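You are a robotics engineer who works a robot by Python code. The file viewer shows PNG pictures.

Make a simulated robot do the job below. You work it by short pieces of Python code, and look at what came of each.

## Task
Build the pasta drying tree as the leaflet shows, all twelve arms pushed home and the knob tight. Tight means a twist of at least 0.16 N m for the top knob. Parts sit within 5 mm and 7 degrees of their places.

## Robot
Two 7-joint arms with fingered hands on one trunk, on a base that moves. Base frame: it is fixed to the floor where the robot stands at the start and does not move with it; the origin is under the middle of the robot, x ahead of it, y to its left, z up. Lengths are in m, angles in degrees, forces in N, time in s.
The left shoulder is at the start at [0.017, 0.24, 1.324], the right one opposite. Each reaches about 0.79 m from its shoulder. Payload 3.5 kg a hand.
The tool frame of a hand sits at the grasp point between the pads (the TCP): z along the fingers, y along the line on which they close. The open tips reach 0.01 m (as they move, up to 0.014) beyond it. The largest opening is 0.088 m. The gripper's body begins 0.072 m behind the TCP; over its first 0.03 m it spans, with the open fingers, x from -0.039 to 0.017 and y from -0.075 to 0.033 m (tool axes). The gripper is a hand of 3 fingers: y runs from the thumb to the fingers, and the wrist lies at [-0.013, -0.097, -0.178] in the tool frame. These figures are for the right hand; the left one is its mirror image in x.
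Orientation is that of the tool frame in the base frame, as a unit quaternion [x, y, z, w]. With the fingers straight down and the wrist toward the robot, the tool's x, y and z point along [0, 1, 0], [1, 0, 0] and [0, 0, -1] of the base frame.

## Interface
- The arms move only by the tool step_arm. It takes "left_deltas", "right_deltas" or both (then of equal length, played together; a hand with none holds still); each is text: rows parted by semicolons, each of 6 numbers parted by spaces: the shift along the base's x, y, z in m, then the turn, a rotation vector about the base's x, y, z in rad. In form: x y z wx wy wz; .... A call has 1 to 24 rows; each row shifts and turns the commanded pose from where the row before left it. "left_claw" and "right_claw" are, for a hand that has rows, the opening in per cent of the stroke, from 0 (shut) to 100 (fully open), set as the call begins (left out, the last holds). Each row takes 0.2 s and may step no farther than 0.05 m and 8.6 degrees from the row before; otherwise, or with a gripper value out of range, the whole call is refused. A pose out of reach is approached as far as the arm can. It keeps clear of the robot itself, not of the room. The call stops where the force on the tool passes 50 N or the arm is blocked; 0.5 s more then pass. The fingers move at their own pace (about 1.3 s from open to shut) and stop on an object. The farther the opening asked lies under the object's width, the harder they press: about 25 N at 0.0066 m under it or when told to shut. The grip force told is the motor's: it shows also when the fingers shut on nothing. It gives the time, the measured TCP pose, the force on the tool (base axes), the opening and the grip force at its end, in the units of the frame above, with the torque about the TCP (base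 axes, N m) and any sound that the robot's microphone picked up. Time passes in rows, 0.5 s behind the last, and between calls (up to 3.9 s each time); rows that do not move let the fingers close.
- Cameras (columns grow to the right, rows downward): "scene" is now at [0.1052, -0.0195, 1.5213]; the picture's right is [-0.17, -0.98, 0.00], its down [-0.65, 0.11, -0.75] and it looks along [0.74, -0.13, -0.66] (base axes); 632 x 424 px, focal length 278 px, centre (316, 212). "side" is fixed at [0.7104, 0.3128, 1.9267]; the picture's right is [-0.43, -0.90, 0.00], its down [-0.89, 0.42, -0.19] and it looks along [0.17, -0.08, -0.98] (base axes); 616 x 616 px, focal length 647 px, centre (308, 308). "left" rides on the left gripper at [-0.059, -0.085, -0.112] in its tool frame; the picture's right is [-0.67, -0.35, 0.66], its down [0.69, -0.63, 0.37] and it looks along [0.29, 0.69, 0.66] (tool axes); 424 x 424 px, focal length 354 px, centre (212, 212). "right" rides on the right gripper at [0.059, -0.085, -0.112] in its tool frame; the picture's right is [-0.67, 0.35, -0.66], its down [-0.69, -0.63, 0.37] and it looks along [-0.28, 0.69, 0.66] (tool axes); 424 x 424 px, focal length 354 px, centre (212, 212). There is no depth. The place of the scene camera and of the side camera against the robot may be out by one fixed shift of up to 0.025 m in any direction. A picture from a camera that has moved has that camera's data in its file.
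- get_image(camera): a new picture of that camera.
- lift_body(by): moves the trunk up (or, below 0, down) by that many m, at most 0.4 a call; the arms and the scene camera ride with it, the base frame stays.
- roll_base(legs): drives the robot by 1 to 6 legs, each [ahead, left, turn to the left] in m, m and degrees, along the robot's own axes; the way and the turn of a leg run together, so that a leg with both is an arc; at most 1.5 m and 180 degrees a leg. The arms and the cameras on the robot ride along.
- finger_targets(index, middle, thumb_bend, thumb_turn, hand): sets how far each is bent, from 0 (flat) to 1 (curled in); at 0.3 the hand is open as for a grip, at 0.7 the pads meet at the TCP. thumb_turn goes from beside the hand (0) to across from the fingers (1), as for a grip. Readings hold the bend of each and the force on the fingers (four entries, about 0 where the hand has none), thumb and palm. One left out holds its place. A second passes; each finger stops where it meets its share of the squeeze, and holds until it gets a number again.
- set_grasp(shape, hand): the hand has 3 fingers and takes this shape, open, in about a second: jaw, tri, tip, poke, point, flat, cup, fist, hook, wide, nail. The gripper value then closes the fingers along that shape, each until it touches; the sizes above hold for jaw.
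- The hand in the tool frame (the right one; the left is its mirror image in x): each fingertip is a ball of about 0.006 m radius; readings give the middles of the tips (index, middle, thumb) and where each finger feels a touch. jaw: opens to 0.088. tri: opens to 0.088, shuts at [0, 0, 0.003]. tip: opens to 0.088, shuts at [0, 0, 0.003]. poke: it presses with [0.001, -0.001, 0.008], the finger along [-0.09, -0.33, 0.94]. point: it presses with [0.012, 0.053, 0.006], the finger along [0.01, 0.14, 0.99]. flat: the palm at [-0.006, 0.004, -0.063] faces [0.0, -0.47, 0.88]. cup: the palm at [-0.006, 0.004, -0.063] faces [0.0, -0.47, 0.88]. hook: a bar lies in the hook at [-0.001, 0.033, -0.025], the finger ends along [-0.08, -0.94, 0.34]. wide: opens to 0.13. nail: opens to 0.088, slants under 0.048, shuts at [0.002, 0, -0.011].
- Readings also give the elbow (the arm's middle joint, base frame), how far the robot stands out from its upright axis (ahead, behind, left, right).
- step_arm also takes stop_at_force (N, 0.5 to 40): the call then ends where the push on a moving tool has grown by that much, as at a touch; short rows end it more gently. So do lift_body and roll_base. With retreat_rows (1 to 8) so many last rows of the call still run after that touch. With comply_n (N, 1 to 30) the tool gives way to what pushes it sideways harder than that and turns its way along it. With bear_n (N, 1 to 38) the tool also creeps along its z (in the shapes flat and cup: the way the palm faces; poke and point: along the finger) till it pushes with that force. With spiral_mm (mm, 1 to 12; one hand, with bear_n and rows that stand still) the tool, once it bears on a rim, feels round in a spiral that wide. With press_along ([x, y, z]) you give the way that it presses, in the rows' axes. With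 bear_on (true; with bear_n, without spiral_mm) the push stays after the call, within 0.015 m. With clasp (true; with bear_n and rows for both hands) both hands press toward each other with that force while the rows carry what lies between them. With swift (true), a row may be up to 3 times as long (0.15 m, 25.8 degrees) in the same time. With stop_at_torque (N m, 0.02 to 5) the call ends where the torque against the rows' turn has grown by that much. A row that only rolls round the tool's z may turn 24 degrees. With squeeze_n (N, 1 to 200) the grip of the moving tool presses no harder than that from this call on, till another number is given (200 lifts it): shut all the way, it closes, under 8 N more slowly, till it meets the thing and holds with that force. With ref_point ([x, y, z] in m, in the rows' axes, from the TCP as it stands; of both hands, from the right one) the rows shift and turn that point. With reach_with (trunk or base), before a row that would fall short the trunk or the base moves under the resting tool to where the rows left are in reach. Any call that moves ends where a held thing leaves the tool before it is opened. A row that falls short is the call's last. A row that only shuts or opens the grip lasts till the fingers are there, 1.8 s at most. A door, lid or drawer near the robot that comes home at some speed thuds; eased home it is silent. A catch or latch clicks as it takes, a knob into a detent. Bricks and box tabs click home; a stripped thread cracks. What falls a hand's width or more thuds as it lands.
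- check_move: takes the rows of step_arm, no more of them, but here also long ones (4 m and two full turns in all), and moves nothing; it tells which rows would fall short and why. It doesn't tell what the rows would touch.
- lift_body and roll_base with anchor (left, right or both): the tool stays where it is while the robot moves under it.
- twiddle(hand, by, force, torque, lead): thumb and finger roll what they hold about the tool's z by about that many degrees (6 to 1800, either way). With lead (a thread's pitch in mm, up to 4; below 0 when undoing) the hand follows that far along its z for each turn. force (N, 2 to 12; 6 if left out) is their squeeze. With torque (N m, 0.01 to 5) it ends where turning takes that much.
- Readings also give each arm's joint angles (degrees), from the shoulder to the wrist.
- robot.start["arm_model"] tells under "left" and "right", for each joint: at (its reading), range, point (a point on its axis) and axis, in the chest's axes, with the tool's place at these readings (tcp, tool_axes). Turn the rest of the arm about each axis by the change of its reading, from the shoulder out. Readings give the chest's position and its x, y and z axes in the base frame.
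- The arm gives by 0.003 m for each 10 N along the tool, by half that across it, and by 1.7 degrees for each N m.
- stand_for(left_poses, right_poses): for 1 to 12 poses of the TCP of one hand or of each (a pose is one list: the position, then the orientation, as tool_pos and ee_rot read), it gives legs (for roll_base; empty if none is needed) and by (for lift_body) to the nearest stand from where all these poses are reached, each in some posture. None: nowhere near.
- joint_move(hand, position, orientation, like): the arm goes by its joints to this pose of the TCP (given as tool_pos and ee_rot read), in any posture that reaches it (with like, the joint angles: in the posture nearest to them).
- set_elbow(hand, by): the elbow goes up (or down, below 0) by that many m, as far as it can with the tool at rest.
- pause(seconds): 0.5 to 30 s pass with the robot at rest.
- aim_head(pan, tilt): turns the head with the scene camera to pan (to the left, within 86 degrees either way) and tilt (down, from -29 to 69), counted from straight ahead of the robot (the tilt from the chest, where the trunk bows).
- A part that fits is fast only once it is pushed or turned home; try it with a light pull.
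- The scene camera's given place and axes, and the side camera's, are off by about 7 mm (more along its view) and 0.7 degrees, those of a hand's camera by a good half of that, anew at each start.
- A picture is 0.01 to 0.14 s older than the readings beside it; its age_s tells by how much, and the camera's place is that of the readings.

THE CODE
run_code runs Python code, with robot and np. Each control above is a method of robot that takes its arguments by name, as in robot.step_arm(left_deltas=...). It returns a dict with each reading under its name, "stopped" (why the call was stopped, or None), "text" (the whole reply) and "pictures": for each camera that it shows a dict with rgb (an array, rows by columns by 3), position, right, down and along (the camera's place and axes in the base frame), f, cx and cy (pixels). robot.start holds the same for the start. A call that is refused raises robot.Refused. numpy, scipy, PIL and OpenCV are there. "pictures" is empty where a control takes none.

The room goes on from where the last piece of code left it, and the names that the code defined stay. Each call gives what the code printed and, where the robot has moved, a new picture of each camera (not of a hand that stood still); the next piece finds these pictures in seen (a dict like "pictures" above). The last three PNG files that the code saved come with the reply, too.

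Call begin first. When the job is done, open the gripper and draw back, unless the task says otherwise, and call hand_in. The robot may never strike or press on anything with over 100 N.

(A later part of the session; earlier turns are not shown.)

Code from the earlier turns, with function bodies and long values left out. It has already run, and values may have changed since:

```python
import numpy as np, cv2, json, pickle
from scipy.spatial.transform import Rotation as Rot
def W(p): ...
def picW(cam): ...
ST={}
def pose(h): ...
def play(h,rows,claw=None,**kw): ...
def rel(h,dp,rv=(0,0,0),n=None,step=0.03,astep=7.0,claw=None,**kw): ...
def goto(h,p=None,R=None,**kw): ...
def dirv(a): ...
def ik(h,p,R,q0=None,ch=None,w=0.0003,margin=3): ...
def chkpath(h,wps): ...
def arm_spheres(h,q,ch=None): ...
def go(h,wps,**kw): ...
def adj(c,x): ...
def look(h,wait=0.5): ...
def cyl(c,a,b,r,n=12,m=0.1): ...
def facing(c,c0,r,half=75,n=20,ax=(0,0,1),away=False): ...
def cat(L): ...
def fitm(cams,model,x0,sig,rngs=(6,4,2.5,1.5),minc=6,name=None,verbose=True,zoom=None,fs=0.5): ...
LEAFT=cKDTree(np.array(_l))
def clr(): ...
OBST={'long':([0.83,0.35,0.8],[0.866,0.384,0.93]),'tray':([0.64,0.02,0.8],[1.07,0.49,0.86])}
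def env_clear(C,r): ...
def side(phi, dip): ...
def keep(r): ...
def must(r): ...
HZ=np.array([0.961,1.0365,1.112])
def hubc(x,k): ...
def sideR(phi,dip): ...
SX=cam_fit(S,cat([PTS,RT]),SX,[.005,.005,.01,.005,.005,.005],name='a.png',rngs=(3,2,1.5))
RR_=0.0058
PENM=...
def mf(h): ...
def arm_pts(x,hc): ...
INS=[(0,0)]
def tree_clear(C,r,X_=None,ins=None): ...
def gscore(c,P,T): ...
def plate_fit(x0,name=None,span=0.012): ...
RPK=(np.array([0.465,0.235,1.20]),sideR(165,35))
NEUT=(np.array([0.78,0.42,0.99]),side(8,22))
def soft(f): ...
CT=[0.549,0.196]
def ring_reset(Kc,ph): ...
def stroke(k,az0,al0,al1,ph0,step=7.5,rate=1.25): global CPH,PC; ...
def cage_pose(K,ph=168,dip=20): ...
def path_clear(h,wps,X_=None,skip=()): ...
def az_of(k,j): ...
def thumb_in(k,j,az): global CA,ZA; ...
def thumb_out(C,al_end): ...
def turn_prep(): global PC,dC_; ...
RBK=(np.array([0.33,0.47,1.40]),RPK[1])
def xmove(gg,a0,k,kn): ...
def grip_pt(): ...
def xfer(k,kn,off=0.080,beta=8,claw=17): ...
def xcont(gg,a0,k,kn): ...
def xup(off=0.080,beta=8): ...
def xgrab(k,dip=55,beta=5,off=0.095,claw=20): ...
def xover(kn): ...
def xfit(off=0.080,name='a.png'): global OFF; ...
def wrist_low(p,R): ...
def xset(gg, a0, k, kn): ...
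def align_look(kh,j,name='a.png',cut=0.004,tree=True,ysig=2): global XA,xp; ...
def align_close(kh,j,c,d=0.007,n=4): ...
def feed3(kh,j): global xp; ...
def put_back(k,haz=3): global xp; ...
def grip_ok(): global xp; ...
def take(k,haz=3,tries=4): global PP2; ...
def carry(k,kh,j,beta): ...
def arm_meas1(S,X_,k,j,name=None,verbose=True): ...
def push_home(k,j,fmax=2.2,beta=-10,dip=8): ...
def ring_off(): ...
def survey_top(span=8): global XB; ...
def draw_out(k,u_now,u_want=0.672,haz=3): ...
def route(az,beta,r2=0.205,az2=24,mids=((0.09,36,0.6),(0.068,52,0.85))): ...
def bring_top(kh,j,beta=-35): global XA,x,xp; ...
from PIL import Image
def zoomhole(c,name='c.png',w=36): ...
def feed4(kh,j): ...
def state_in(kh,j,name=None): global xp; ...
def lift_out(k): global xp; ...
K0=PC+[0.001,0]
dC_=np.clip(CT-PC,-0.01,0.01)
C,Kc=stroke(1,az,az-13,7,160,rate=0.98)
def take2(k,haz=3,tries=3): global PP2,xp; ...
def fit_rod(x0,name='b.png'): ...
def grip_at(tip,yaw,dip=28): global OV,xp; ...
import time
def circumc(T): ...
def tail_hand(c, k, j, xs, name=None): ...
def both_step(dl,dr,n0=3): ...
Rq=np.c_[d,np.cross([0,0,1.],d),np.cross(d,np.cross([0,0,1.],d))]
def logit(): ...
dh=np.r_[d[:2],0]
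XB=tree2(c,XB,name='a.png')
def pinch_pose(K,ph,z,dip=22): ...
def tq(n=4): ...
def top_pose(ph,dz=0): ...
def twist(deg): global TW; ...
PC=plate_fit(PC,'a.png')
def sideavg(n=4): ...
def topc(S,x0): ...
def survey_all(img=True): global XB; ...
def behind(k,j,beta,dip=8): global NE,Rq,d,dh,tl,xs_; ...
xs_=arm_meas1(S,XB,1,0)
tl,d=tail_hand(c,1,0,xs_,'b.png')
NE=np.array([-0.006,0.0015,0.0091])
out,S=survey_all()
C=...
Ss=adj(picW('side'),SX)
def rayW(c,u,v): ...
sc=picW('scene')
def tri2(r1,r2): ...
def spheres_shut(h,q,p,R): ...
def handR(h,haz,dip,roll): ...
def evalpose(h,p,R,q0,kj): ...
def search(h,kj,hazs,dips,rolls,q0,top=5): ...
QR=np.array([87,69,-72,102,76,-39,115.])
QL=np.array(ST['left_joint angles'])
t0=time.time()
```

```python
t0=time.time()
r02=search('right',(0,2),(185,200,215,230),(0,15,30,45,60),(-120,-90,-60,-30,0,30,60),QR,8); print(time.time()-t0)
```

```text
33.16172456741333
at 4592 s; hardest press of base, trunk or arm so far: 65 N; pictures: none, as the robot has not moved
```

```python
t0=time.time()
r01=search('right',(0,1),(150,170,190,210),(15,35,55,65),(-90,-60,40,65,90),np.array([95,70,-85,100,90,-40,115.]),5); print(time.time()-t0)
print(W(ST['chest position']))
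```

```text
(0, 1) (190, 35, 90, 48, [81.0, 51.0, -88.0, 64.0, 139.0, -79.0, 124.0], {'counter': 0.11, 'wall': 0.202, 'shelf': 0.214, 'leaf': 0.035, 'tray': 0.276, 'sill': 0.191, 'arms': 0.041, 'hub': 0.132, 'self': 0.02})
(0, 1) (210, 35, 90, 62, [79.0, 43.0, -82.0, 49.0, 142.0, -95.0, 106.0], {'counter': 0.11, 'wall': 0.193, 'shelf': 0.206, 'leaf': 0.035, 'tray': 0.275, 'sill': 0.169, 'arms': 0.04, 'hub': 0.106, 'self': 0.019})
(0, 1) (170, 35, 90, 38, [84.0, 57.0, -95.0, 77.0, 132.0, -65.0, 145.0], {'counter': 0.11, 'wall': 0.219, 'shelf': 0.224, 'leaf': 0.03, 'tray': 0.276, 'sill': 0.197, 'arms': 0.04, 'hub': 0.133, 'self': 0.02})
(0, 1) (210, 35, 65, 62, [73.0, 51.0, -76.0, 62.0, 134.0, -76.0, 81.0], {'counter': 0.111, 'wall': 0.231, 'shelf': 0.227, 'leaf': 0.019, 'tray': 0.271, 'sill': 0.165, 'arms': 0.02, 'hub': 0.123, 'self': 0.018})
(0, 1) (150, 35, 90, 35, [91.0, 59.0, -106.0, 86.0, 124.0, -51.0, 169.0], {'counter': 0.11, 'wall': 0.242, 'shelf': 0.235, 'leaf': 0.015, 'tray': 0.275, 'sill': 0.211, 'arms': 0.039, 'hub': 0.133, 'self': 0.019})
8.726755380630493
[0.5803 0.838  1.2244]
at 4592 s; hardest press of base, trunk or arm so far: 65 N; pictures: none, as the robot has not moved
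```

```python
def path_shut(h,wps,skip=()):
    p0,R0=pose(h); q=np.array(ST[h+'_joint angles']); ins=[i for i in INS if i not in skip]; m={}
    for p1,R1 in wps:
        rv=Rot.from_matrix(R1@R0.T).as_rotvec(); n=max(1,int(np.ceil(max(np.linalg.norm(p1-p0)/0.015,np.degrees(np.linalg.norm(rv))/6))))
        for s in np.linspace(0,1,n+1)[1:]:
            p=p0+(p1-p0)*s; R=Rot.from_rotvec(rv*s).as_matrix()@R0; q,e1,e2=ik(h,p,R,q); C,r=spheres_shut(h,q,p,R); C=np.vstack([C,p]); r=np.r_[r,0.012]
            e=env_clear(C,r); e.pop('post'); e['arms']=round(float(tree_clear(C,r,None,ins)[0].min()),3); e['-ikerr']=round(0.1-e1*20,3)
            for k_,v in e.items(): m[k_]=min(m.get(k_,9),v)
        p0,R0=np.asarray(p1),R1
    return m
def nudge_to(k,j,haz,dip,roll,via=(),h='left'):
    global tl,d,dh,Rq,NE,xs_
    S=sideavg(2); xs_=arm_meas1(S,XB,k,j); tail,d=arm_pts([xs_[0],xs_[1],xs_[2],0,0],hubc(XB,k)); dh=np.r_[d[:2],0]
    R=handR(h,haz,dip,roll); p0=tail+dh*0.007-R[:,2]*0.003
    wps=list(via)+[(p0+dh*0.035-R[:,2]*0.02+[0,0,0.003],R),(p0+dh*0.014,R)]
    t=chkpath(h,wps+[(p0-d*0.012+[0,0,0.012],R)]); m=path_shut(h,wps,skip=[(k,j)]); m2=path_shut(h,wps[:-1]); print(m,m2['arms'],t[:30]); assert 'every row' in t and min(m.values())>0.025 and m2['arms']>0.015
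    soft(lambda: go(h,wps[:-1],claw=0,squeeze_n=5,stop_at_force=3)); soft(lambda: go(h,wps[-1:],stop_at_force=2))
    c=look(h); c['mask']=PENM; tl,d=tail_hand(c,k,j,xs_,'b.png'); assert np.linalg.norm(tl-tail)<0.007
    T=np.array(ST[h+'_fingertips']); n_=-c['tR'].T@dh; i=int(np.argmax(T@n_)); NE=T[i]+n_*0.006; print('tips along push',(T@n_*1000).round(1),'use',i)
    Rq=np.c_[dh,np.cross([0,0,1.],dh),[0,0,1.]]
def nudge_go(k,fmax=2.6,h='left',n2=7):
    p,R=pose(h); soft(lambda: rel(h,tl+dh*0.003+[0,0,-0.0005]-(p+R@NE),n=4,stop_at_force=2)); log=[]; up=0.165/(HZ[k]-0.84)
    def st(din,dz):
        soft(lambda: play(h,[np.r_[-dh*din+[0,0,dz],0,0,0]]+[np.zeros(6)]*4)); p,R=pose(h); e=Rq.T@(p+R@NE-tl); F=Rq.T@mf(h); log.append((round(e[0]*1000,1),round(e[2]*1000,1),round(F[0],1),round(F[2],1))); return F
    for i in range(4): F=st(0.001,0)
    for i in range(5):
        F=st(0.0006 if F[0]<1.5 else 0.0002,0.0011)
    for i in range(n2):
        if F[0]>fmax or np.linalg.norm(F[1:])>2: break
        F=st(0.001,0.0008*up)
    print([tuple(map(float,l)) for l in log]); c=look(h); Image.fromarray(c['rgb']).crop((180,210,400,380)).resize((880,680),Image.BICUBIC).save('c.png')
def nudge_off(k,j,h='left'):
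    p,R=pose(h); e=Rq.T@(p+R@NE-tl)
    soft(lambda: rel(h,dh*max(0,-e[0]-0.002)-[0,0,max(0,e[2]-0.004)],n=6)); soft(lambda: rel(h,dh*0.014,n=6)); soft(lambda: rel(h,dh*0.025-R[:,2]*0.02+[0,0,0.002],n=3,stop_at_force=3))
    return arm_meas1(sideavg(2),XB,k,j)
via=[(np.array([0.81,0.20,0.99]),handR('left',14,10,-10))]
nudge_to(0,3,10,10,-20,via); clr()
```

```text
arm 0 3 az -24.8 az-hole 1.2 r 0.1653
{'counter': 0.103, 'wall': 0.098, 'shelf': 0.297, 'leaf': 0.264, 'tray': 0.069, 'sill': 0.445, 'arms': 0.046, '-ikerr': np.float64(0.059)} 0.045 left hand would fall short: ro
Traceback (most recent call last):
  File "code517", line 37, in <module>
    nudge_to(0,3,10,10,-20,via); clr()
    ~~~~~~~~^^^^^^^^^^^^^^^^^^^
  File "code517", line 16, in nudge_to
    t=chkpath(h,wps+[(p0-d*0.012+[0,0,0.012],R)]); m=path_shut(h,wps,skip=[(k,j)]); m2=path_shut(h,wps[:-1]); print(m,m2['arms'],t[:30]); assert 'every row' in t and min(m.values())>0.025 and m2['arms']>0.015
                                                                                                                                                 ^^^^^^^^^^^^^^^^^^^^^^^^^^^^^^^^^^^^^^^^^^^^^^^^^^^^^^^^^^^^^^^
AssertionError
at 4592 s; hardest press of base, trunk or arm so far: 65 N; pictures: scene, side
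```

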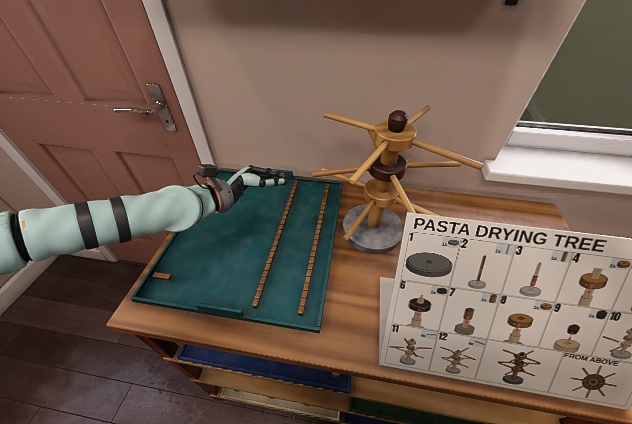

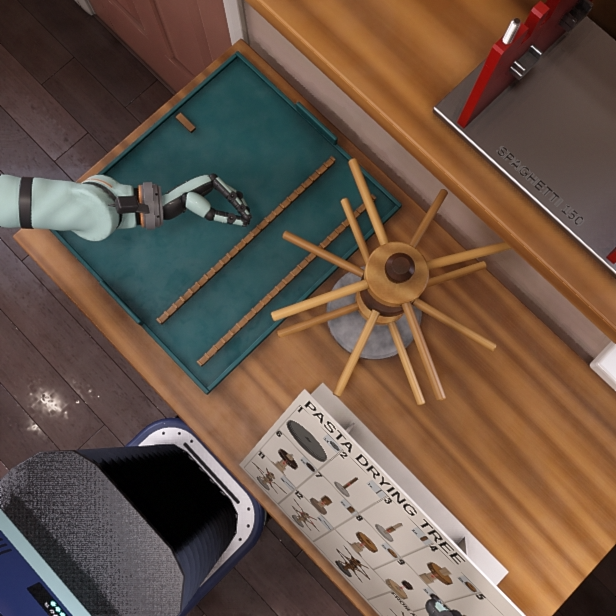

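```python
via=[(np.array([0.80,0.20,1.0]),handR('left',18,18,-12))]
nudge_to(0,3,18,24,-15,via); clr()
```

```text
arm 0 3 az -24.8 az-hole 1.2 r 0.1653
{'counter': 0.117, 'wall': 0.107, 'shelf': 0.275, 'leaf': 0.264, 'tray': 0.083, 'sill': 0.445, 'arms': 0.045, '-ikerr': np.float64(0.1)} 0.043 every row is in reach
left fin
tail corr [-2.9 -2.1  2.5  4.8]
tips along push [ 1.1 -0.9  4. ] use 2
left {'counter': 0.109, 'wall': 0.095, 'shelf': 0.289, 'leaf': 0.274, 'tray': 0.075, 'post': 0.112, 'sill': 0.447} elbow [0.93 0.51 1.13]
right {'counter': 0.441, 'wall': 0.442, 'shelf': 0.222, 'leaf': 0.312, 'tray': 0.554, 'post': 0.355, 'sill': 0.568} elbow [0.06 0.8  1.35]
at 4603 s; hardest press of base, trunk or arm so far: 65 N; pictures: scene, left, side, b.png
```

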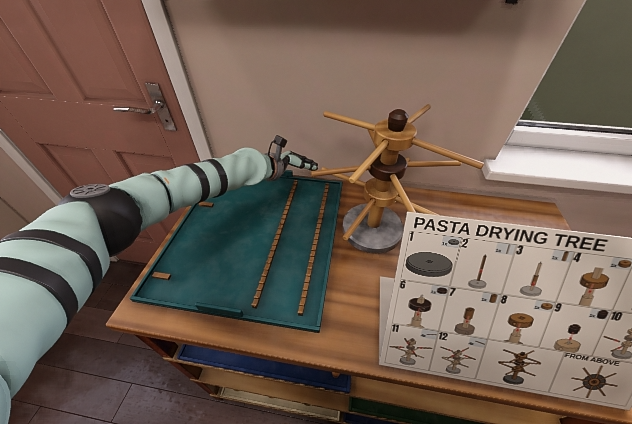

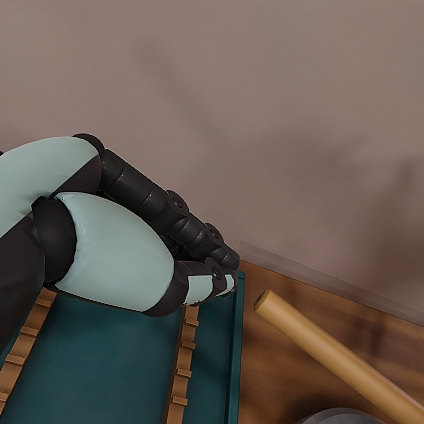

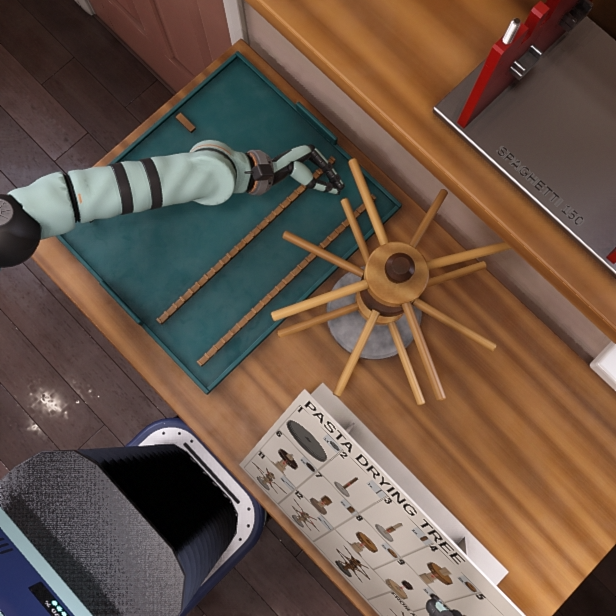

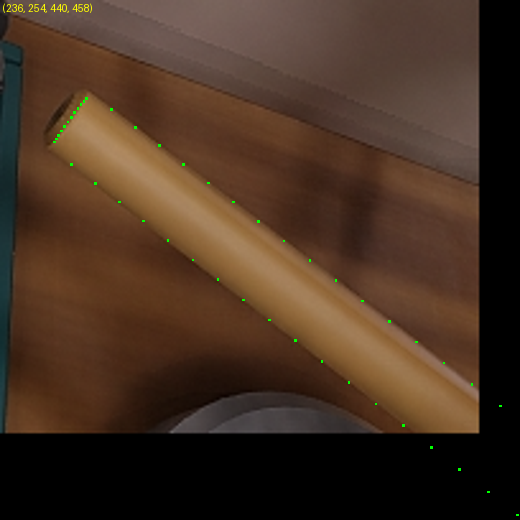

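```python
c=look('left'); o_,rd=rayW(c,259.8,297.8); tail,d=arm_pts([xs_[0],xs_[1],xs_[2],0,0],hubc(XB,0))
s=(tail-o_)@rd; q=o_+rd*s; print('ray dir',Rq.T@rd,'nearest to overhead fix',(Rq.T@(q-tail)*1000).round(1),'fit',(Rq.T@(tl-tail)*1000).round(1))
tl=q+rd*0.001; nudge_go(0)
```

```text
ray dir [-0.1592 -0.6393 -0.7518] nearest to overhead fix [ 2.1 -1.   0.4] fit [-0.1 -2.9 -2.1]
[(1.8, -0.7, -0.1, -0.0), (0.9, -1.2, 0.0, -0.1), (0.6, -0.2, 0.2, 0.2), (-0.1, 0.2, 0.8, -0.2), (-1.0, 1.4, 0.1, 0.1), (-0.8, 0.8, 0.5, 0.2), (-1.5, 2.9, 0.2, -0.2), (-1.9, 3.8, 0.7, 0.0), (-4.1, 5.5, 0.4, 0.0), (-4.8, 5.9, 0.3, 0.0), (-5.5, 7.3, 0.5, -0.2), (-6.1, 9.3, 1.0, -0.2), (-7.3, 10.1, 1.7, 0.1), (-7.5, 9.7, 2.6, 0.1)]
at 4620 s; hardest press of base, trunk or arm so far: 65 N; pictures: scene, left, side, c.png
```

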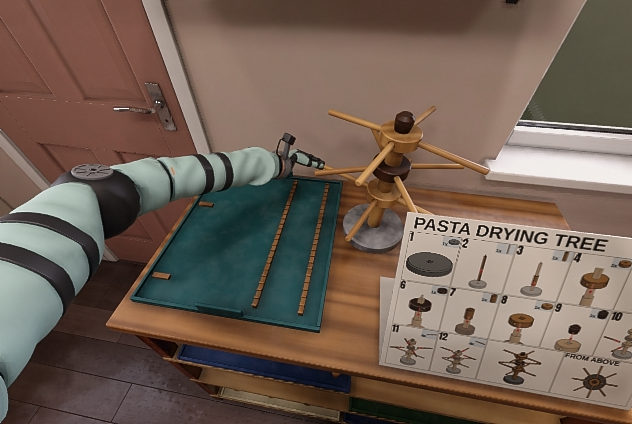

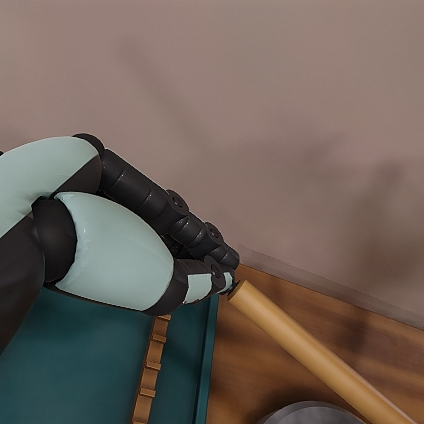

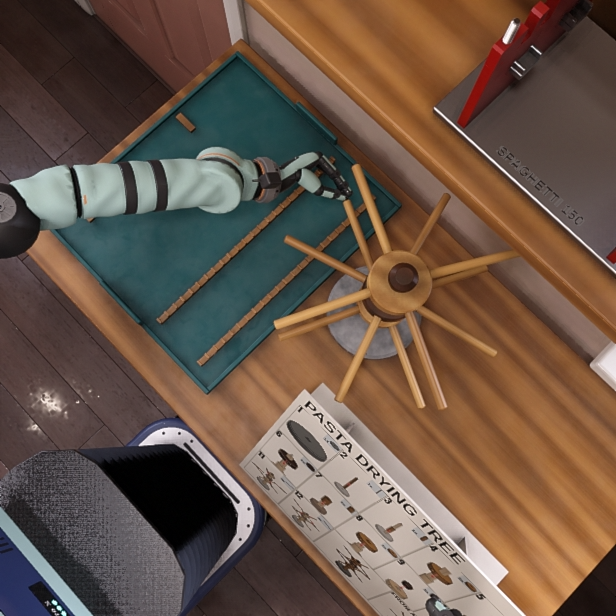

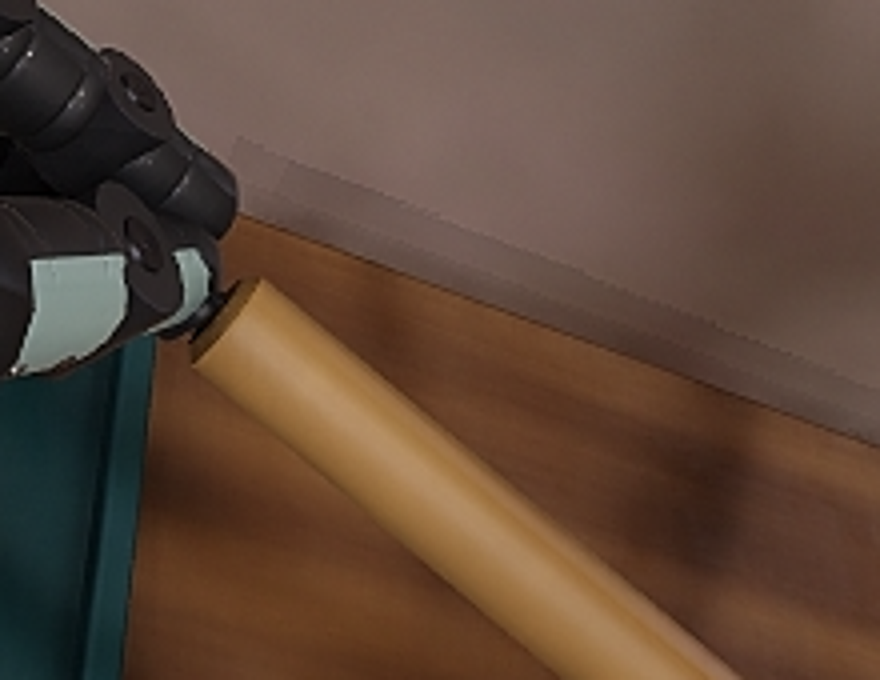

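```python
nudge_off(0,3)
w=[(np.array([0.80,0.20,1.0]),handR('left',18,18,-12))]; soft(lambda: go('left',w,stop_at_force=3))
out,S=survey_all()
```

```text
arm 0 3 az -24.8 az-hole 1.3 r 0.1639
plate [0.5501 0.1932] top [0.5502 0.1935]
0 0: az 54.9 (-9.0) r 166.2 | 1: az 155.8 (+1.8) r 166.1 | 2: az -115.1 (+0.9) r 166.6 | 3: az -24.8 (+1.2) r 163.8 | spans [331.3, 329.7]
1 0: az 17.7 (-1.2) r 163.5 | 1: az 110.0 (+1.0) r 164.8 | 2: az -163.4 (-2.3) r 166.1 | 3: az -74.7 (-3.6) r 165.0 | spans [329.3, 329.3]
2 0: az 64.8 (+0.8) r 164.4 | 1: az 154.9 (+1.0) r 164.5 | 2: az -118.8 (-2.8) r 163.0 | 3: az -25.5 (+0.6) r 163.7 | spans [326.9, 327.9]
at 4630 s; hardest press of base, trunk or arm so far: 65 N; pictures: scene, left, side, a.png, b.png
```

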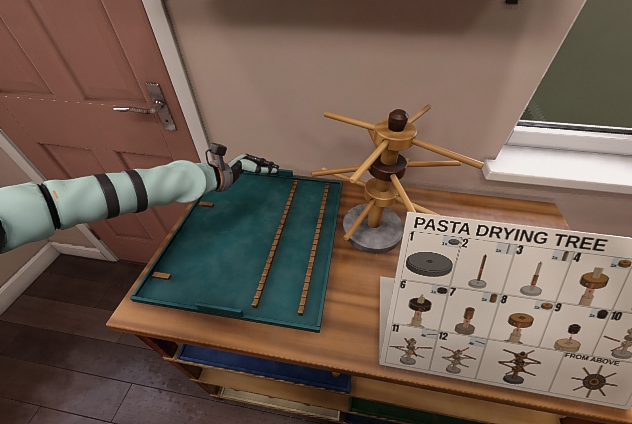

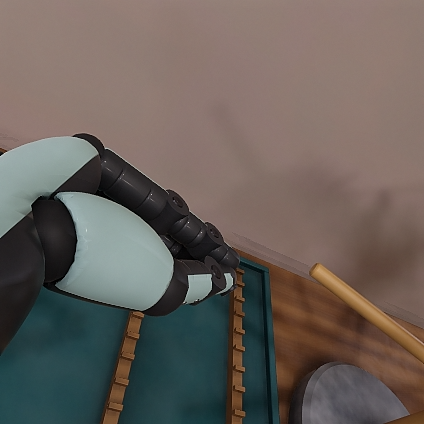

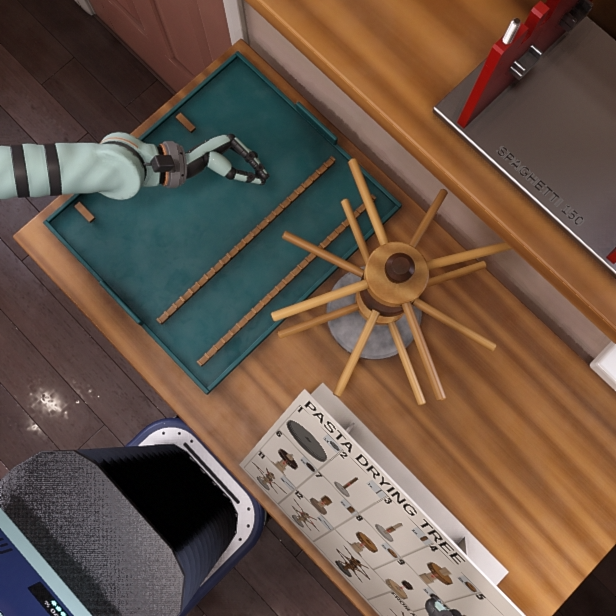

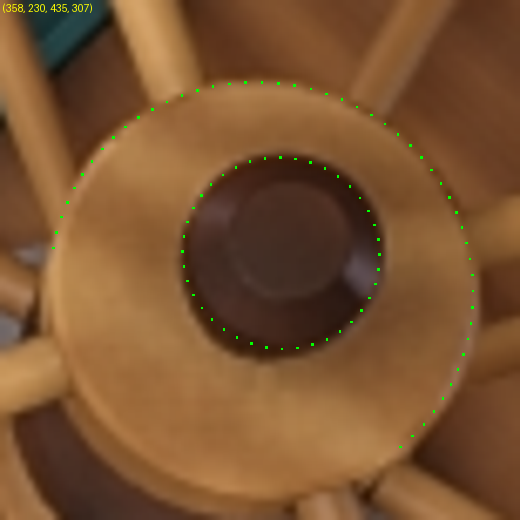

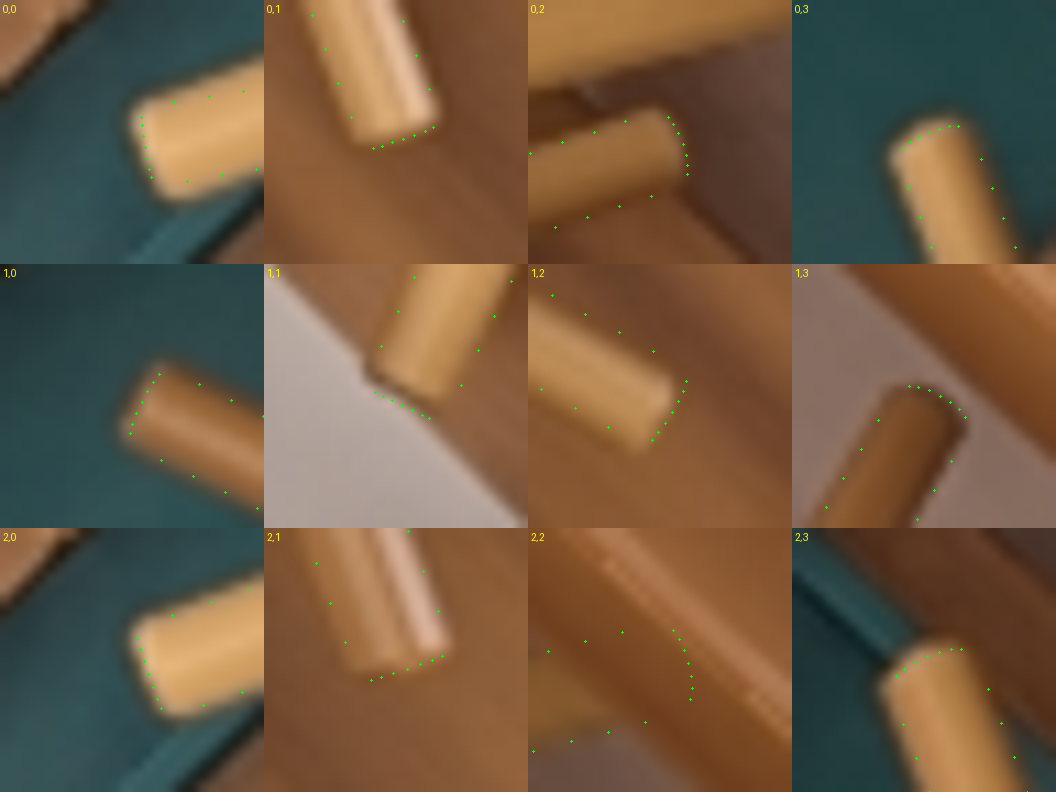

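```python
for az_ in (100,105,110,113,118,125):
    P=np.array([np.r_[PC+dirv(az_)[:2]*0.165,z_] for z_ in (0.954,1.03,1.105)]); print(az_,(LEAFT.query(P)[0]-0.006).round(3))
soft(lambda: go('right',[RPK],stop_at_force=3))
must(rel('left',[0.01,0.05,0.0],n=3,claw=30,squeeze_n=200,stop_at_force=3))
print(path_clear('left',[NEUT]))
XB[3:5]=0; XB[5]=XB[5]+0.7
turn_prep()
if ST['right_elbow'][2]<1.14: keep(robot.set_elbow(hand='right',by=float(1.17-ST['right_elbow'][2])))
clr(); XB[:2]=(PC+K0)/2
S=sideavg(2); x=arm_meas1(S,XB,1,0); print(ST['left_fingertips'],ST['left_joint angles'])
```

```text
100 [0.056 0.037 0.02 ]
105 [0.042 0.039 0.022]
110 [0.028 0.031 0.025]
113 [0.02  0.025 0.028]
118 [0.011 0.021 0.033]
125 [0.015 0.028 0.042]
(0.099, (0, np.float64(0.08), 0.012))
[ 46.5  87.5 -82.3 124.2  94.1  24.2  40.8] -> [26.0, 74.3, -43.4, 126.4, 48.1, -29.5, 100.9]
plate [0.5502 0.1933] [-0.0012  0.0027]
knob [-0.0009  0.0007  0.0029]
cage 0.0138 [0.1, 0.0, 0.1, 0.0, 0.0, 0.1]
left {'counter': 0.145, 'wall': 0.376, 'shelf': 0.391, 'leaf': 0.219, 'tray': 0.111, 'post': 0.188, 'sill': 0.569} elbow [1.1  0.7  1.14]
right {'counter': 0.306, 'wall': 0.164, 'shelf': 0.162, 'leaf': 0.058, 'tray': 0.285, 'post': -0.004, 'sill': 0.307} elbow [0.21 0.51 1.19]
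arm 1 0 az 17.5 az-hole -2.2 r 0.1641
[[-0.0048, 0.0194, 0.0033], [0.0091, 0.0188, 0.0023], [0.0001, -0.0195, 0.0027]] [25.8, 74.5, -43.3, 126.6, 48.1, -29.4, 100.9]
at 4665 s; hardest press of base, trunk or arm so far: 65 N; pictures: scene, right, left, side, c.png
```

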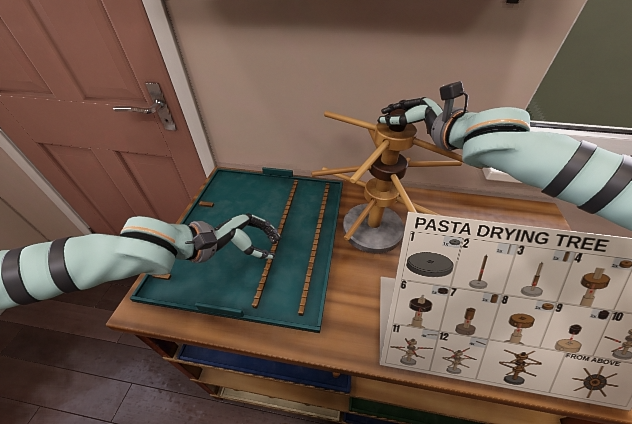

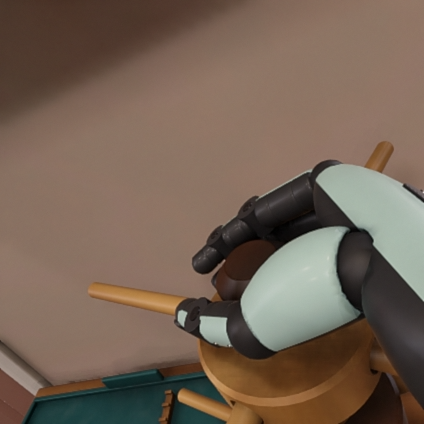

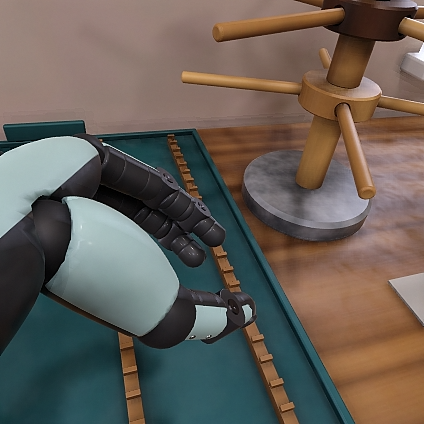

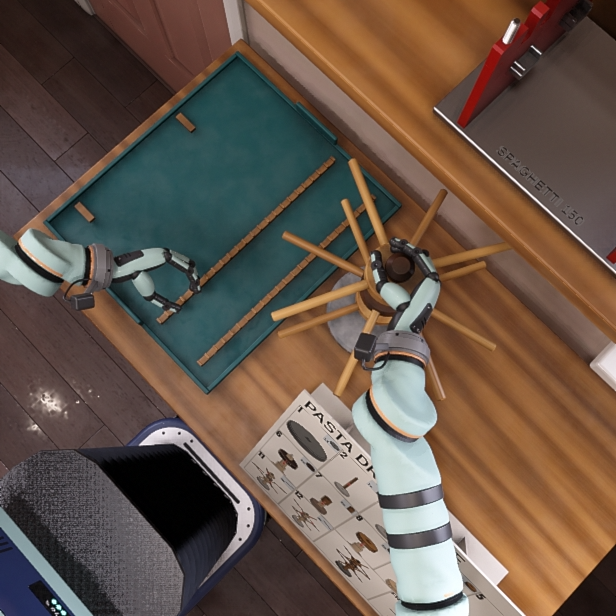

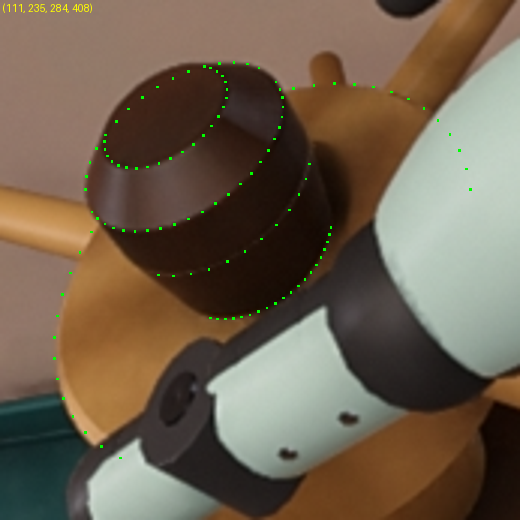

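```python
def one_stroke(j,az,al_end,slack=7,rate=1.0):
    global C,Kc,PC,K0,dC_
    thumb_in(1,j,az)
    stroke(1,az,az-3,az-slack,165,rate=0)
    C,Kc=stroke(1,az,az-slack-5,al_end,160,rate=rate)
    XB[5]+=(al_end+5.5+4.4)-((az_of(1,j)+180)%360-180); XB[:2]=PC
    thumb_out(C,al_end)
    PC=plate_fit(PC); ring_reset(PC+[0.0005,0],165); K0=PC+[0.0005,0]
    if ST['right_elbow'][2]<1.14: keep(robot.set_elbow(hand='right',by=float(1.17-ST['right_elbow'][2])))
    w=[(np.array([0.80,0.22,1.07]),side(18,48))] if al_end<0 else []
    w+=[(np.array([0.80,0.30,1.05]),side(15,45))]; m=path_clear('left',w); print(m); assert m[0]>0.02
    soft(lambda: go('left',w,stop_at_force=3))
    PC=plate_fit(PC); XB[:2]=PC; XB[3:5]=0; dC_=np.clip(CT-PC,-0.01,0.01); print('plate',PC,dC_); clr()
    S=sideavg(2)
    for k_,j_ in sorted(INS):
        if -35<(az_of(k_,j_)+180)%360-180<75: arm_meas1(S,XB,k_,j_)
CT=np.array([0.549,0.194]); dC_=np.clip(CT-PC,-0.01,0.01)
one_stroke(0,17.5,-29,slack=9)
```

```text
entry clearance (0.064, (3, np.float64(1.0), 0.024)) (0.025, (2, np.float64(1.0), 0.012))
[0.0, 0.1, 0.0, 0.1, 0.0, 0.0] [62.4, 48.7, -55.1, 96.2, 62.5, -69.8, 127.6]
14 ph 165 L [ 0.  -0.3 -0.1] 0.0 R [-0.  -0.2 -0.3] [0. 0. 0. 0.] plate [0.5499 0.1935]
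8 ph 165 L [0.7 0.6 0. ] 0.9 R [0.3 0.4 0.1] [0.3 0.  0.1 0. ] plate [0.55   0.1934]
4 ph 160 L [-0.2  4.8 -0.2] 4.5 R [ 0.9 -1.7  0.9] [1.4 1.3 0.  0. ] plate [0.551  0.1913]
-3 ph 154 L [-0.3  5.3 -0.6] 5.0 R [ 0.7 -5.2  1.9] [2.6 3.5 0.  0. ] plate [0.5501 0.1876]
-10 ph 147 L [-1.3  5.2 -0.4] 5.0 R [-1.  -4.9  1.1] [1.5 3.8 0.1 0.1] plate [0.5473 0.1872]
-16 ph 140 L [-0.5  6.2  0.2] 6.1 R [-0.8 -4.3  1.4] [0.6 3.7 0.  0.1] plate [0.5465 0.1843]
-22 ph 134 L [ 0.1  6.1 -0.2] 5.8 R [-0.9 -5.4  1.8] [1.5 3.7 0.  0. ] plate [0.5455 0.1916]
-29 ph 128 L [ 1.   5.8 -0.7] 5.6 R [ 0.  -4.5  0.9] [0.4 4.1 0.  0. ] plate [0.5429 0.1925]
  ring 165 [0.  0.  0.1 0. ] [ 0.5 -0.5  1.2] 0.0172
(0.076, (0, np.float64(0.5), 0.012))
plate [0.5428 0.1929] [0.0062 0.0011]
left {'counter': 0.216, 'wall': 0.274, 'shelf': 0.275, 'leaf': 0.261, 'tray': 0.182, 'post': 0.213, 'sill': 0.58} elbow [1.09 0.65 1.18]
right {'counter': 0.286, 'wall': 0.164, 'shelf': 0.162, 'leaf': 0.054, 'tray': 0.287, 'post': -0.003, 'sill': 0.305} elbow [0.21 0.52 1.17]
arm 0 0 az 27.8 az-hole 1.9 r 0.1654
arm 1 0 az -23.2 az-hole -4.1 r 0.1661
arm 1 1 az 69.1 az-hole -1.8 r 0.1652
arm 2 0 az 27.9 az-hole 2.0 r 0.1665
at 4715 s; hardest press of base, trunk or arm so far: 65 N; pictures: scene, right, left, side
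```

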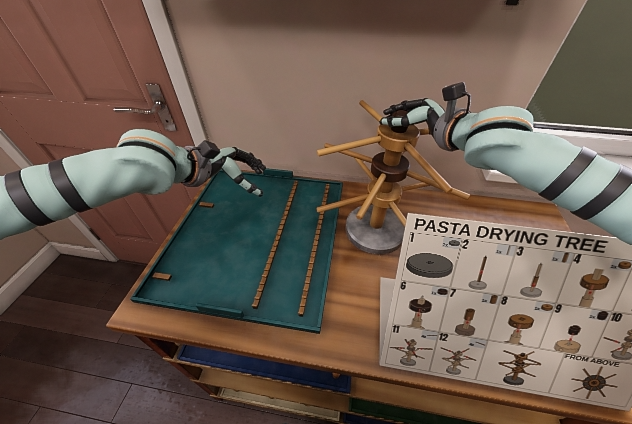

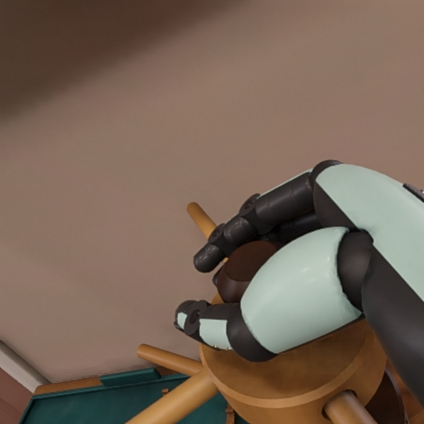

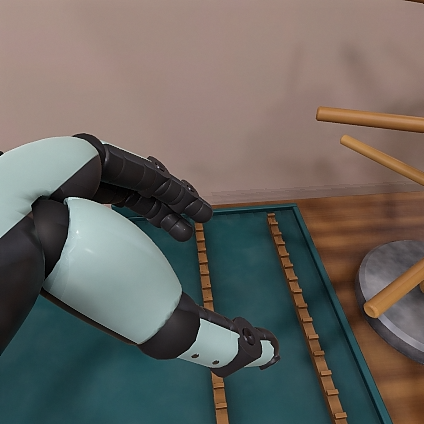

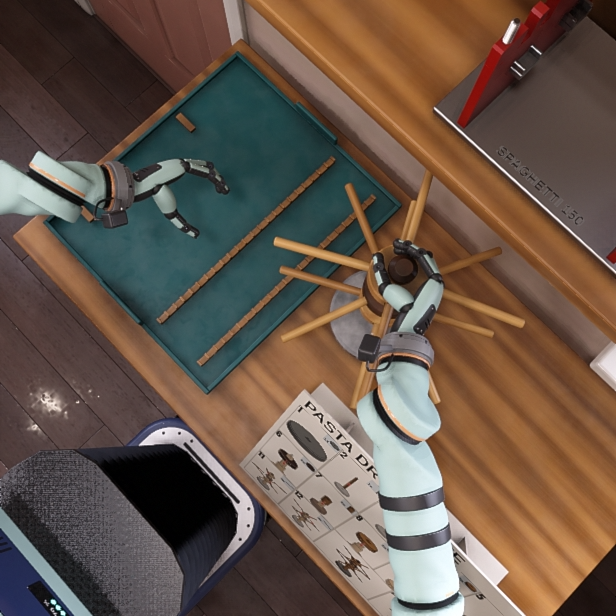

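```python
def tail_hand(c,k,j,xs,name=None):
    hc=hubc(XB,k); tail,d=arm_pts([xs[0],xs[1],xs[2],0,0],hc); e1=np.cross([0,0,1.],d); e1/=np.linalg.norm(e1); e2=np.cross(d,e1)
    rd=tail-c['position']; rd/=np.linalg.norm(rd); f1=np.cross(rd,d); f1/=np.linalg.norm(f1); f2=np.cross(f1,rd)   # shifts across the line of sight only
    def md(y,c_):
        t=tail+f1*y[0]+f2*y[1]; dd=d+f1*y[2]; dd/=np.linalg.norm(dd)
        return cat([cyl(c_,t-dd*0.003,t-dd*0.07,RR_,16,0.02),facing(c_,t-dd*0.0003,RR_-0.0008,55,16,dd,away=True)])
    best=(-1,None)
    for y0 in np.arange(-0.005,0.0051,0.0006):
        for y1 in np.arange(-0.005,0.0051,0.0006):
            for g_ in (-0.015,0,0.015):
                y=[y0,y1,g_]; s=gscore(c,*md(y,c))
                if s>best[0]: best=(s,y)
    y=fitm([c],md,best[1],[.002,.002,.015],rngs=(2,1.5),name=name,verbose=False); t=tail+f1*y[0]+f2*y[1]
    print('tail corr',(np.array([d,e1,e2])@(t-tail)*1000).round(1)); return t,d
def nudge_go(k,fmax=2.4,h='left',n2=7,lat=0.0):
    p,R=pose(h); soft(lambda: rel(h,tl+dh*0.003+[0,0,-0.0005]-(p+R@NE),n=4,stop_at_force=2)); log=[]; up=0.165/(HZ[k]-0.84)
    def st(din,dz,dl=0):
        soft(lambda: play(h,[np.r_[-dh*din+[0,0,dz]+Rq[:,1]*dl,0,0,0]]+[np.zeros(6)]*4)); p,R=pose(h); e=Rq.T@(p+R@NE-tl); F=Rq.T@mf(h); log.append((round(e[0]*1000,1),round(e[2]*1000,1),round(F[0],1),round(F[2],1))); return F
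    for i in range(5): F=st(0.001,0)
    for i in range(5): F=st(0.0006 if F[0]<1.5 else 0.0002,0.0011,lat/5)
    for i in range(n2):
        if F[0]>fmax or np.linalg.norm(F[1:])>2: break
        F=st(0.001,0.0008*up)
    print([tuple(map(float,l)) for l in log]); c=look(h); Image.fromarray(c['rgb']).crop((180,210,400,380)).resize((880,680),Image.BICUBIC).save('c.png')
via=[(np.array([0.80,0.20,1.06]),handR('left',18,35,-10))]
nudge_to(1,0,16,30,-12,via); clr()
```

```text
arm 1 0 az -23.2 az-hole -4.1 r 0.1661
{'counter': 0.193, 'wall': 0.107, 'shelf': 0.196, 'leaf': 0.27, 'tray': 0.159, 'sill': 0.445, 'arms': 0.072, '-ikerr': np.float64(0.1)} 0.042 every row is in reach
left fin
tail corr [-0.7 -1.4  1.1]
tips along push [ 1.4 -1.   3.8] use 2
left {'counter': 0.19, 'wall': 0.096, 'shelf': 0.209, 'leaf': 0.268, 'tray': 0.156, 'post': 0.106, 'sill': 0.449} elbow [0.94 0.52 1.13]
right {'counter': 0.287, 'wall': 0.163, 'shelf': 0.16, 'leaf': 0.054, 'tray': 0.288, 'post': -0.002, 'sill': 0.303} elbow [0.21 0.52 1.17]
at 4727 s; hardest press of base, trunk or arm so far: 65 N; pictures: scene, left, side, b.png
```

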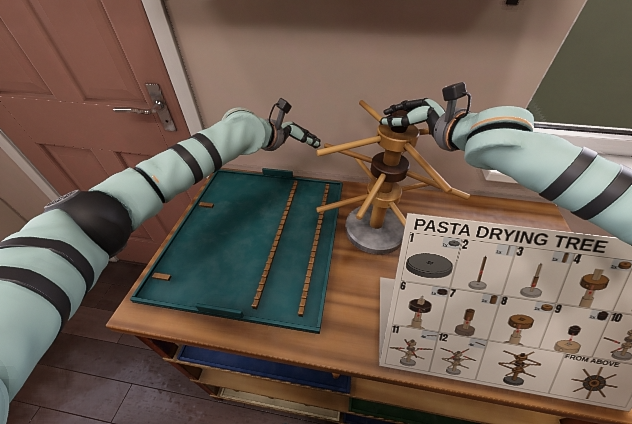

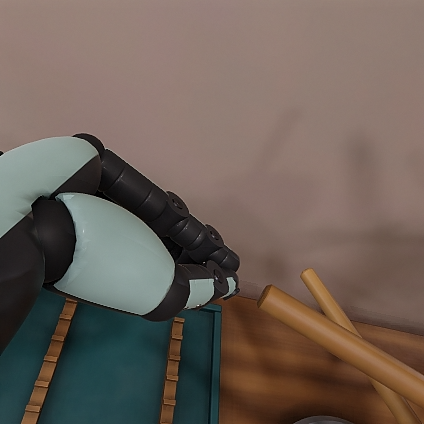

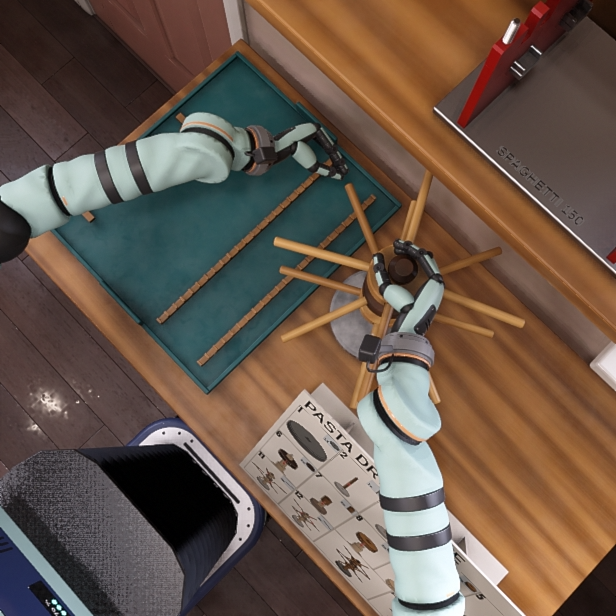

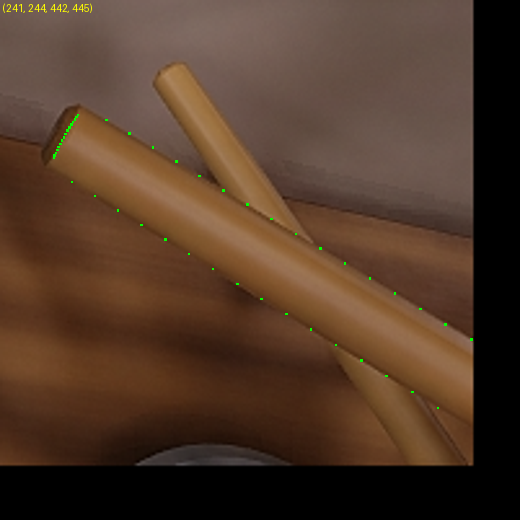

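```python
tl=tl+d*0.0015
nudge_go(1,fmax=1.8,n2=6,lat=0.005)
nudge_off(1,0); S=sideavg(2); arm_meas1(S,XB,1,1); arm_meas1(S,XB,2,0); arm_meas1(S,XB,0,0)
```

```text
[(3.3, 0.2, -0.1, -0.2), (1.2, -1.3, 0.3, 0.4), (-0.2, -0.6, 0.3, 0.6), (-0.6, 0.9, 0.3, -0.0), (-0.8, 0.1, 0.5, 0.0), (-1.7, -0.2, 0.6, -0.2), (-0.9, 1.8, 0.1, 0.3), (-2.9, 3.2, 0.6, -0.1), (-3.7, 3.7, 0.2, 0.3), (-4.7, 4.9, 0.3, 0.3), (-4.7, 6.3, 0.2, 0.2), (-7.8, 6.0, 0.4, -0.2), (-7.3, 7.3, 0.3, 0.0), (-7.9, 7.5, 0.4, -0.2), (-8.3, 8.4, 0.3, -0.2), (-10.4, 9.8, 0.1, 0.1)]
arm 1 0 az -21.0 az-hole -1.9 r 0.1649
arm 1 1 az 71.8 az-hole 0.9 r 0.1656
arm 2 0 az 30.4 az-hole 4.5 r 0.1656
arm 0 0 az 29.9 az-hole 4.0 r 0.1650
at 4751 s; hardest press of base, trunk or arm so far: 65 N; pictures: scene, left, side, c.png
```

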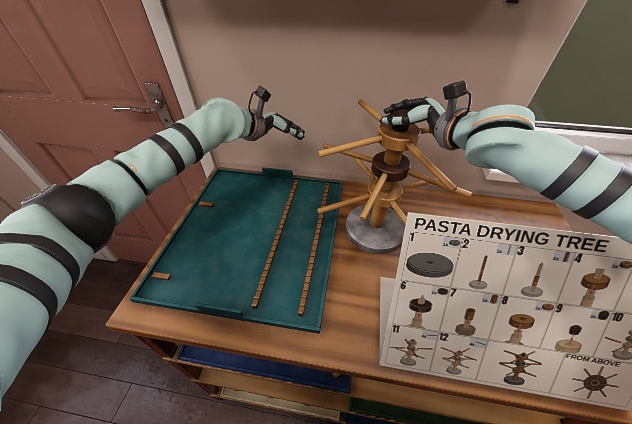

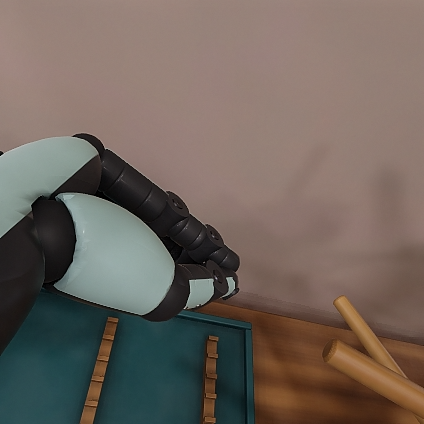

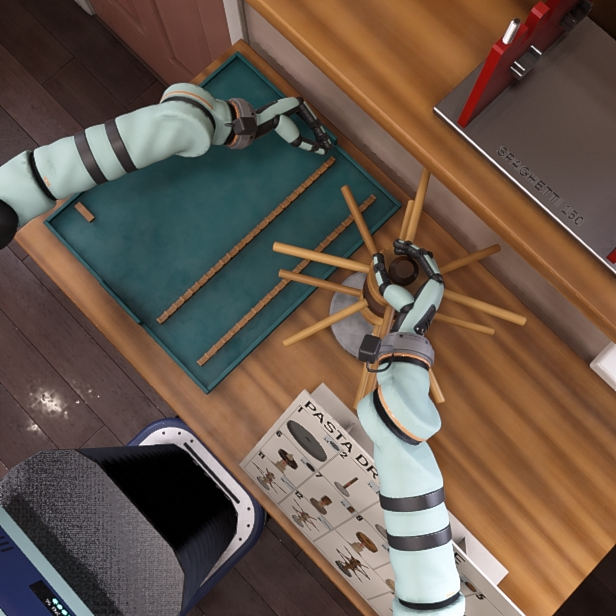

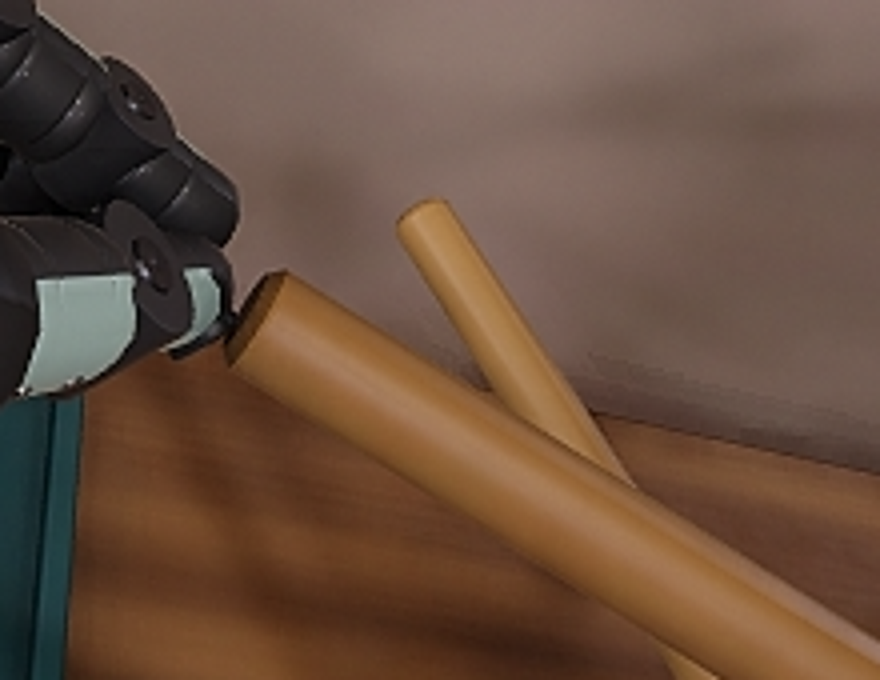

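```python
XB[5]+=2.3
nudge_to(1,0,16,30,-12); tl=tl+d*0.0015
nudge_go(1,fmax=1.8,n2=2,lat=0.007)
nudge_off(1,0); S=sideavg(2); arm_meas1(S,XB,1,1); arm_meas1(S,XB,2,0); arm_meas1(S,XB,0,0)
```

```text
arm 1 0 az -21.0 az-hole -4.2 r 0.1649
{'counter': 0.193, 'wall': 0.115, 'shelf': 0.2, 'leaf': 0.267, 'tray': 0.159, 'sill': 0.448, 'arms': 0.075, '-ikerr': np.float64(0.1)} 0.042 every row is in reach
left fin
tail corr [-1.6 -1.3  1.3]
tips along push [ 1.6 -1.1  3.7] use 2
[(3.6, -0.7, 0.2, -0.0), (1.9, -0.5, 0.5, -0.4), (-0.2, -0.6, 0.5, 0.2), (-0.3, -1.9, 0.1, 0.1), (-2.2, -0.8, 0.6, 0.1), (-1.8, -0.2, 0.4, -0.3), (-3.6, 1.3, 0.2, -0.1), (-4.0, 1.7, 0.4, 0.0), (-4.2, 2.8, 0.2, -0.3), (-4.0, 4.0, 0.0, 0.0), (-5.0, 4.4, 0.4, -0.2), (-6.3, 5.4, 0.5, 0.0)]
arm 1 0 az -18.7 az-hole -1.9 r 0.1641
arm 1 1 az 72.3 az-hole -0.9 r 0.1654
arm 2 0 az 30.9 az-hole 2.7 r 0.1654
arm 0 0 az 30.2 az-hole 2.0 r 0.1647
at 4775 s; hardest press of base, trunk or arm so far: 65 N; pictures: scene, left, side, b.png, c.png
```

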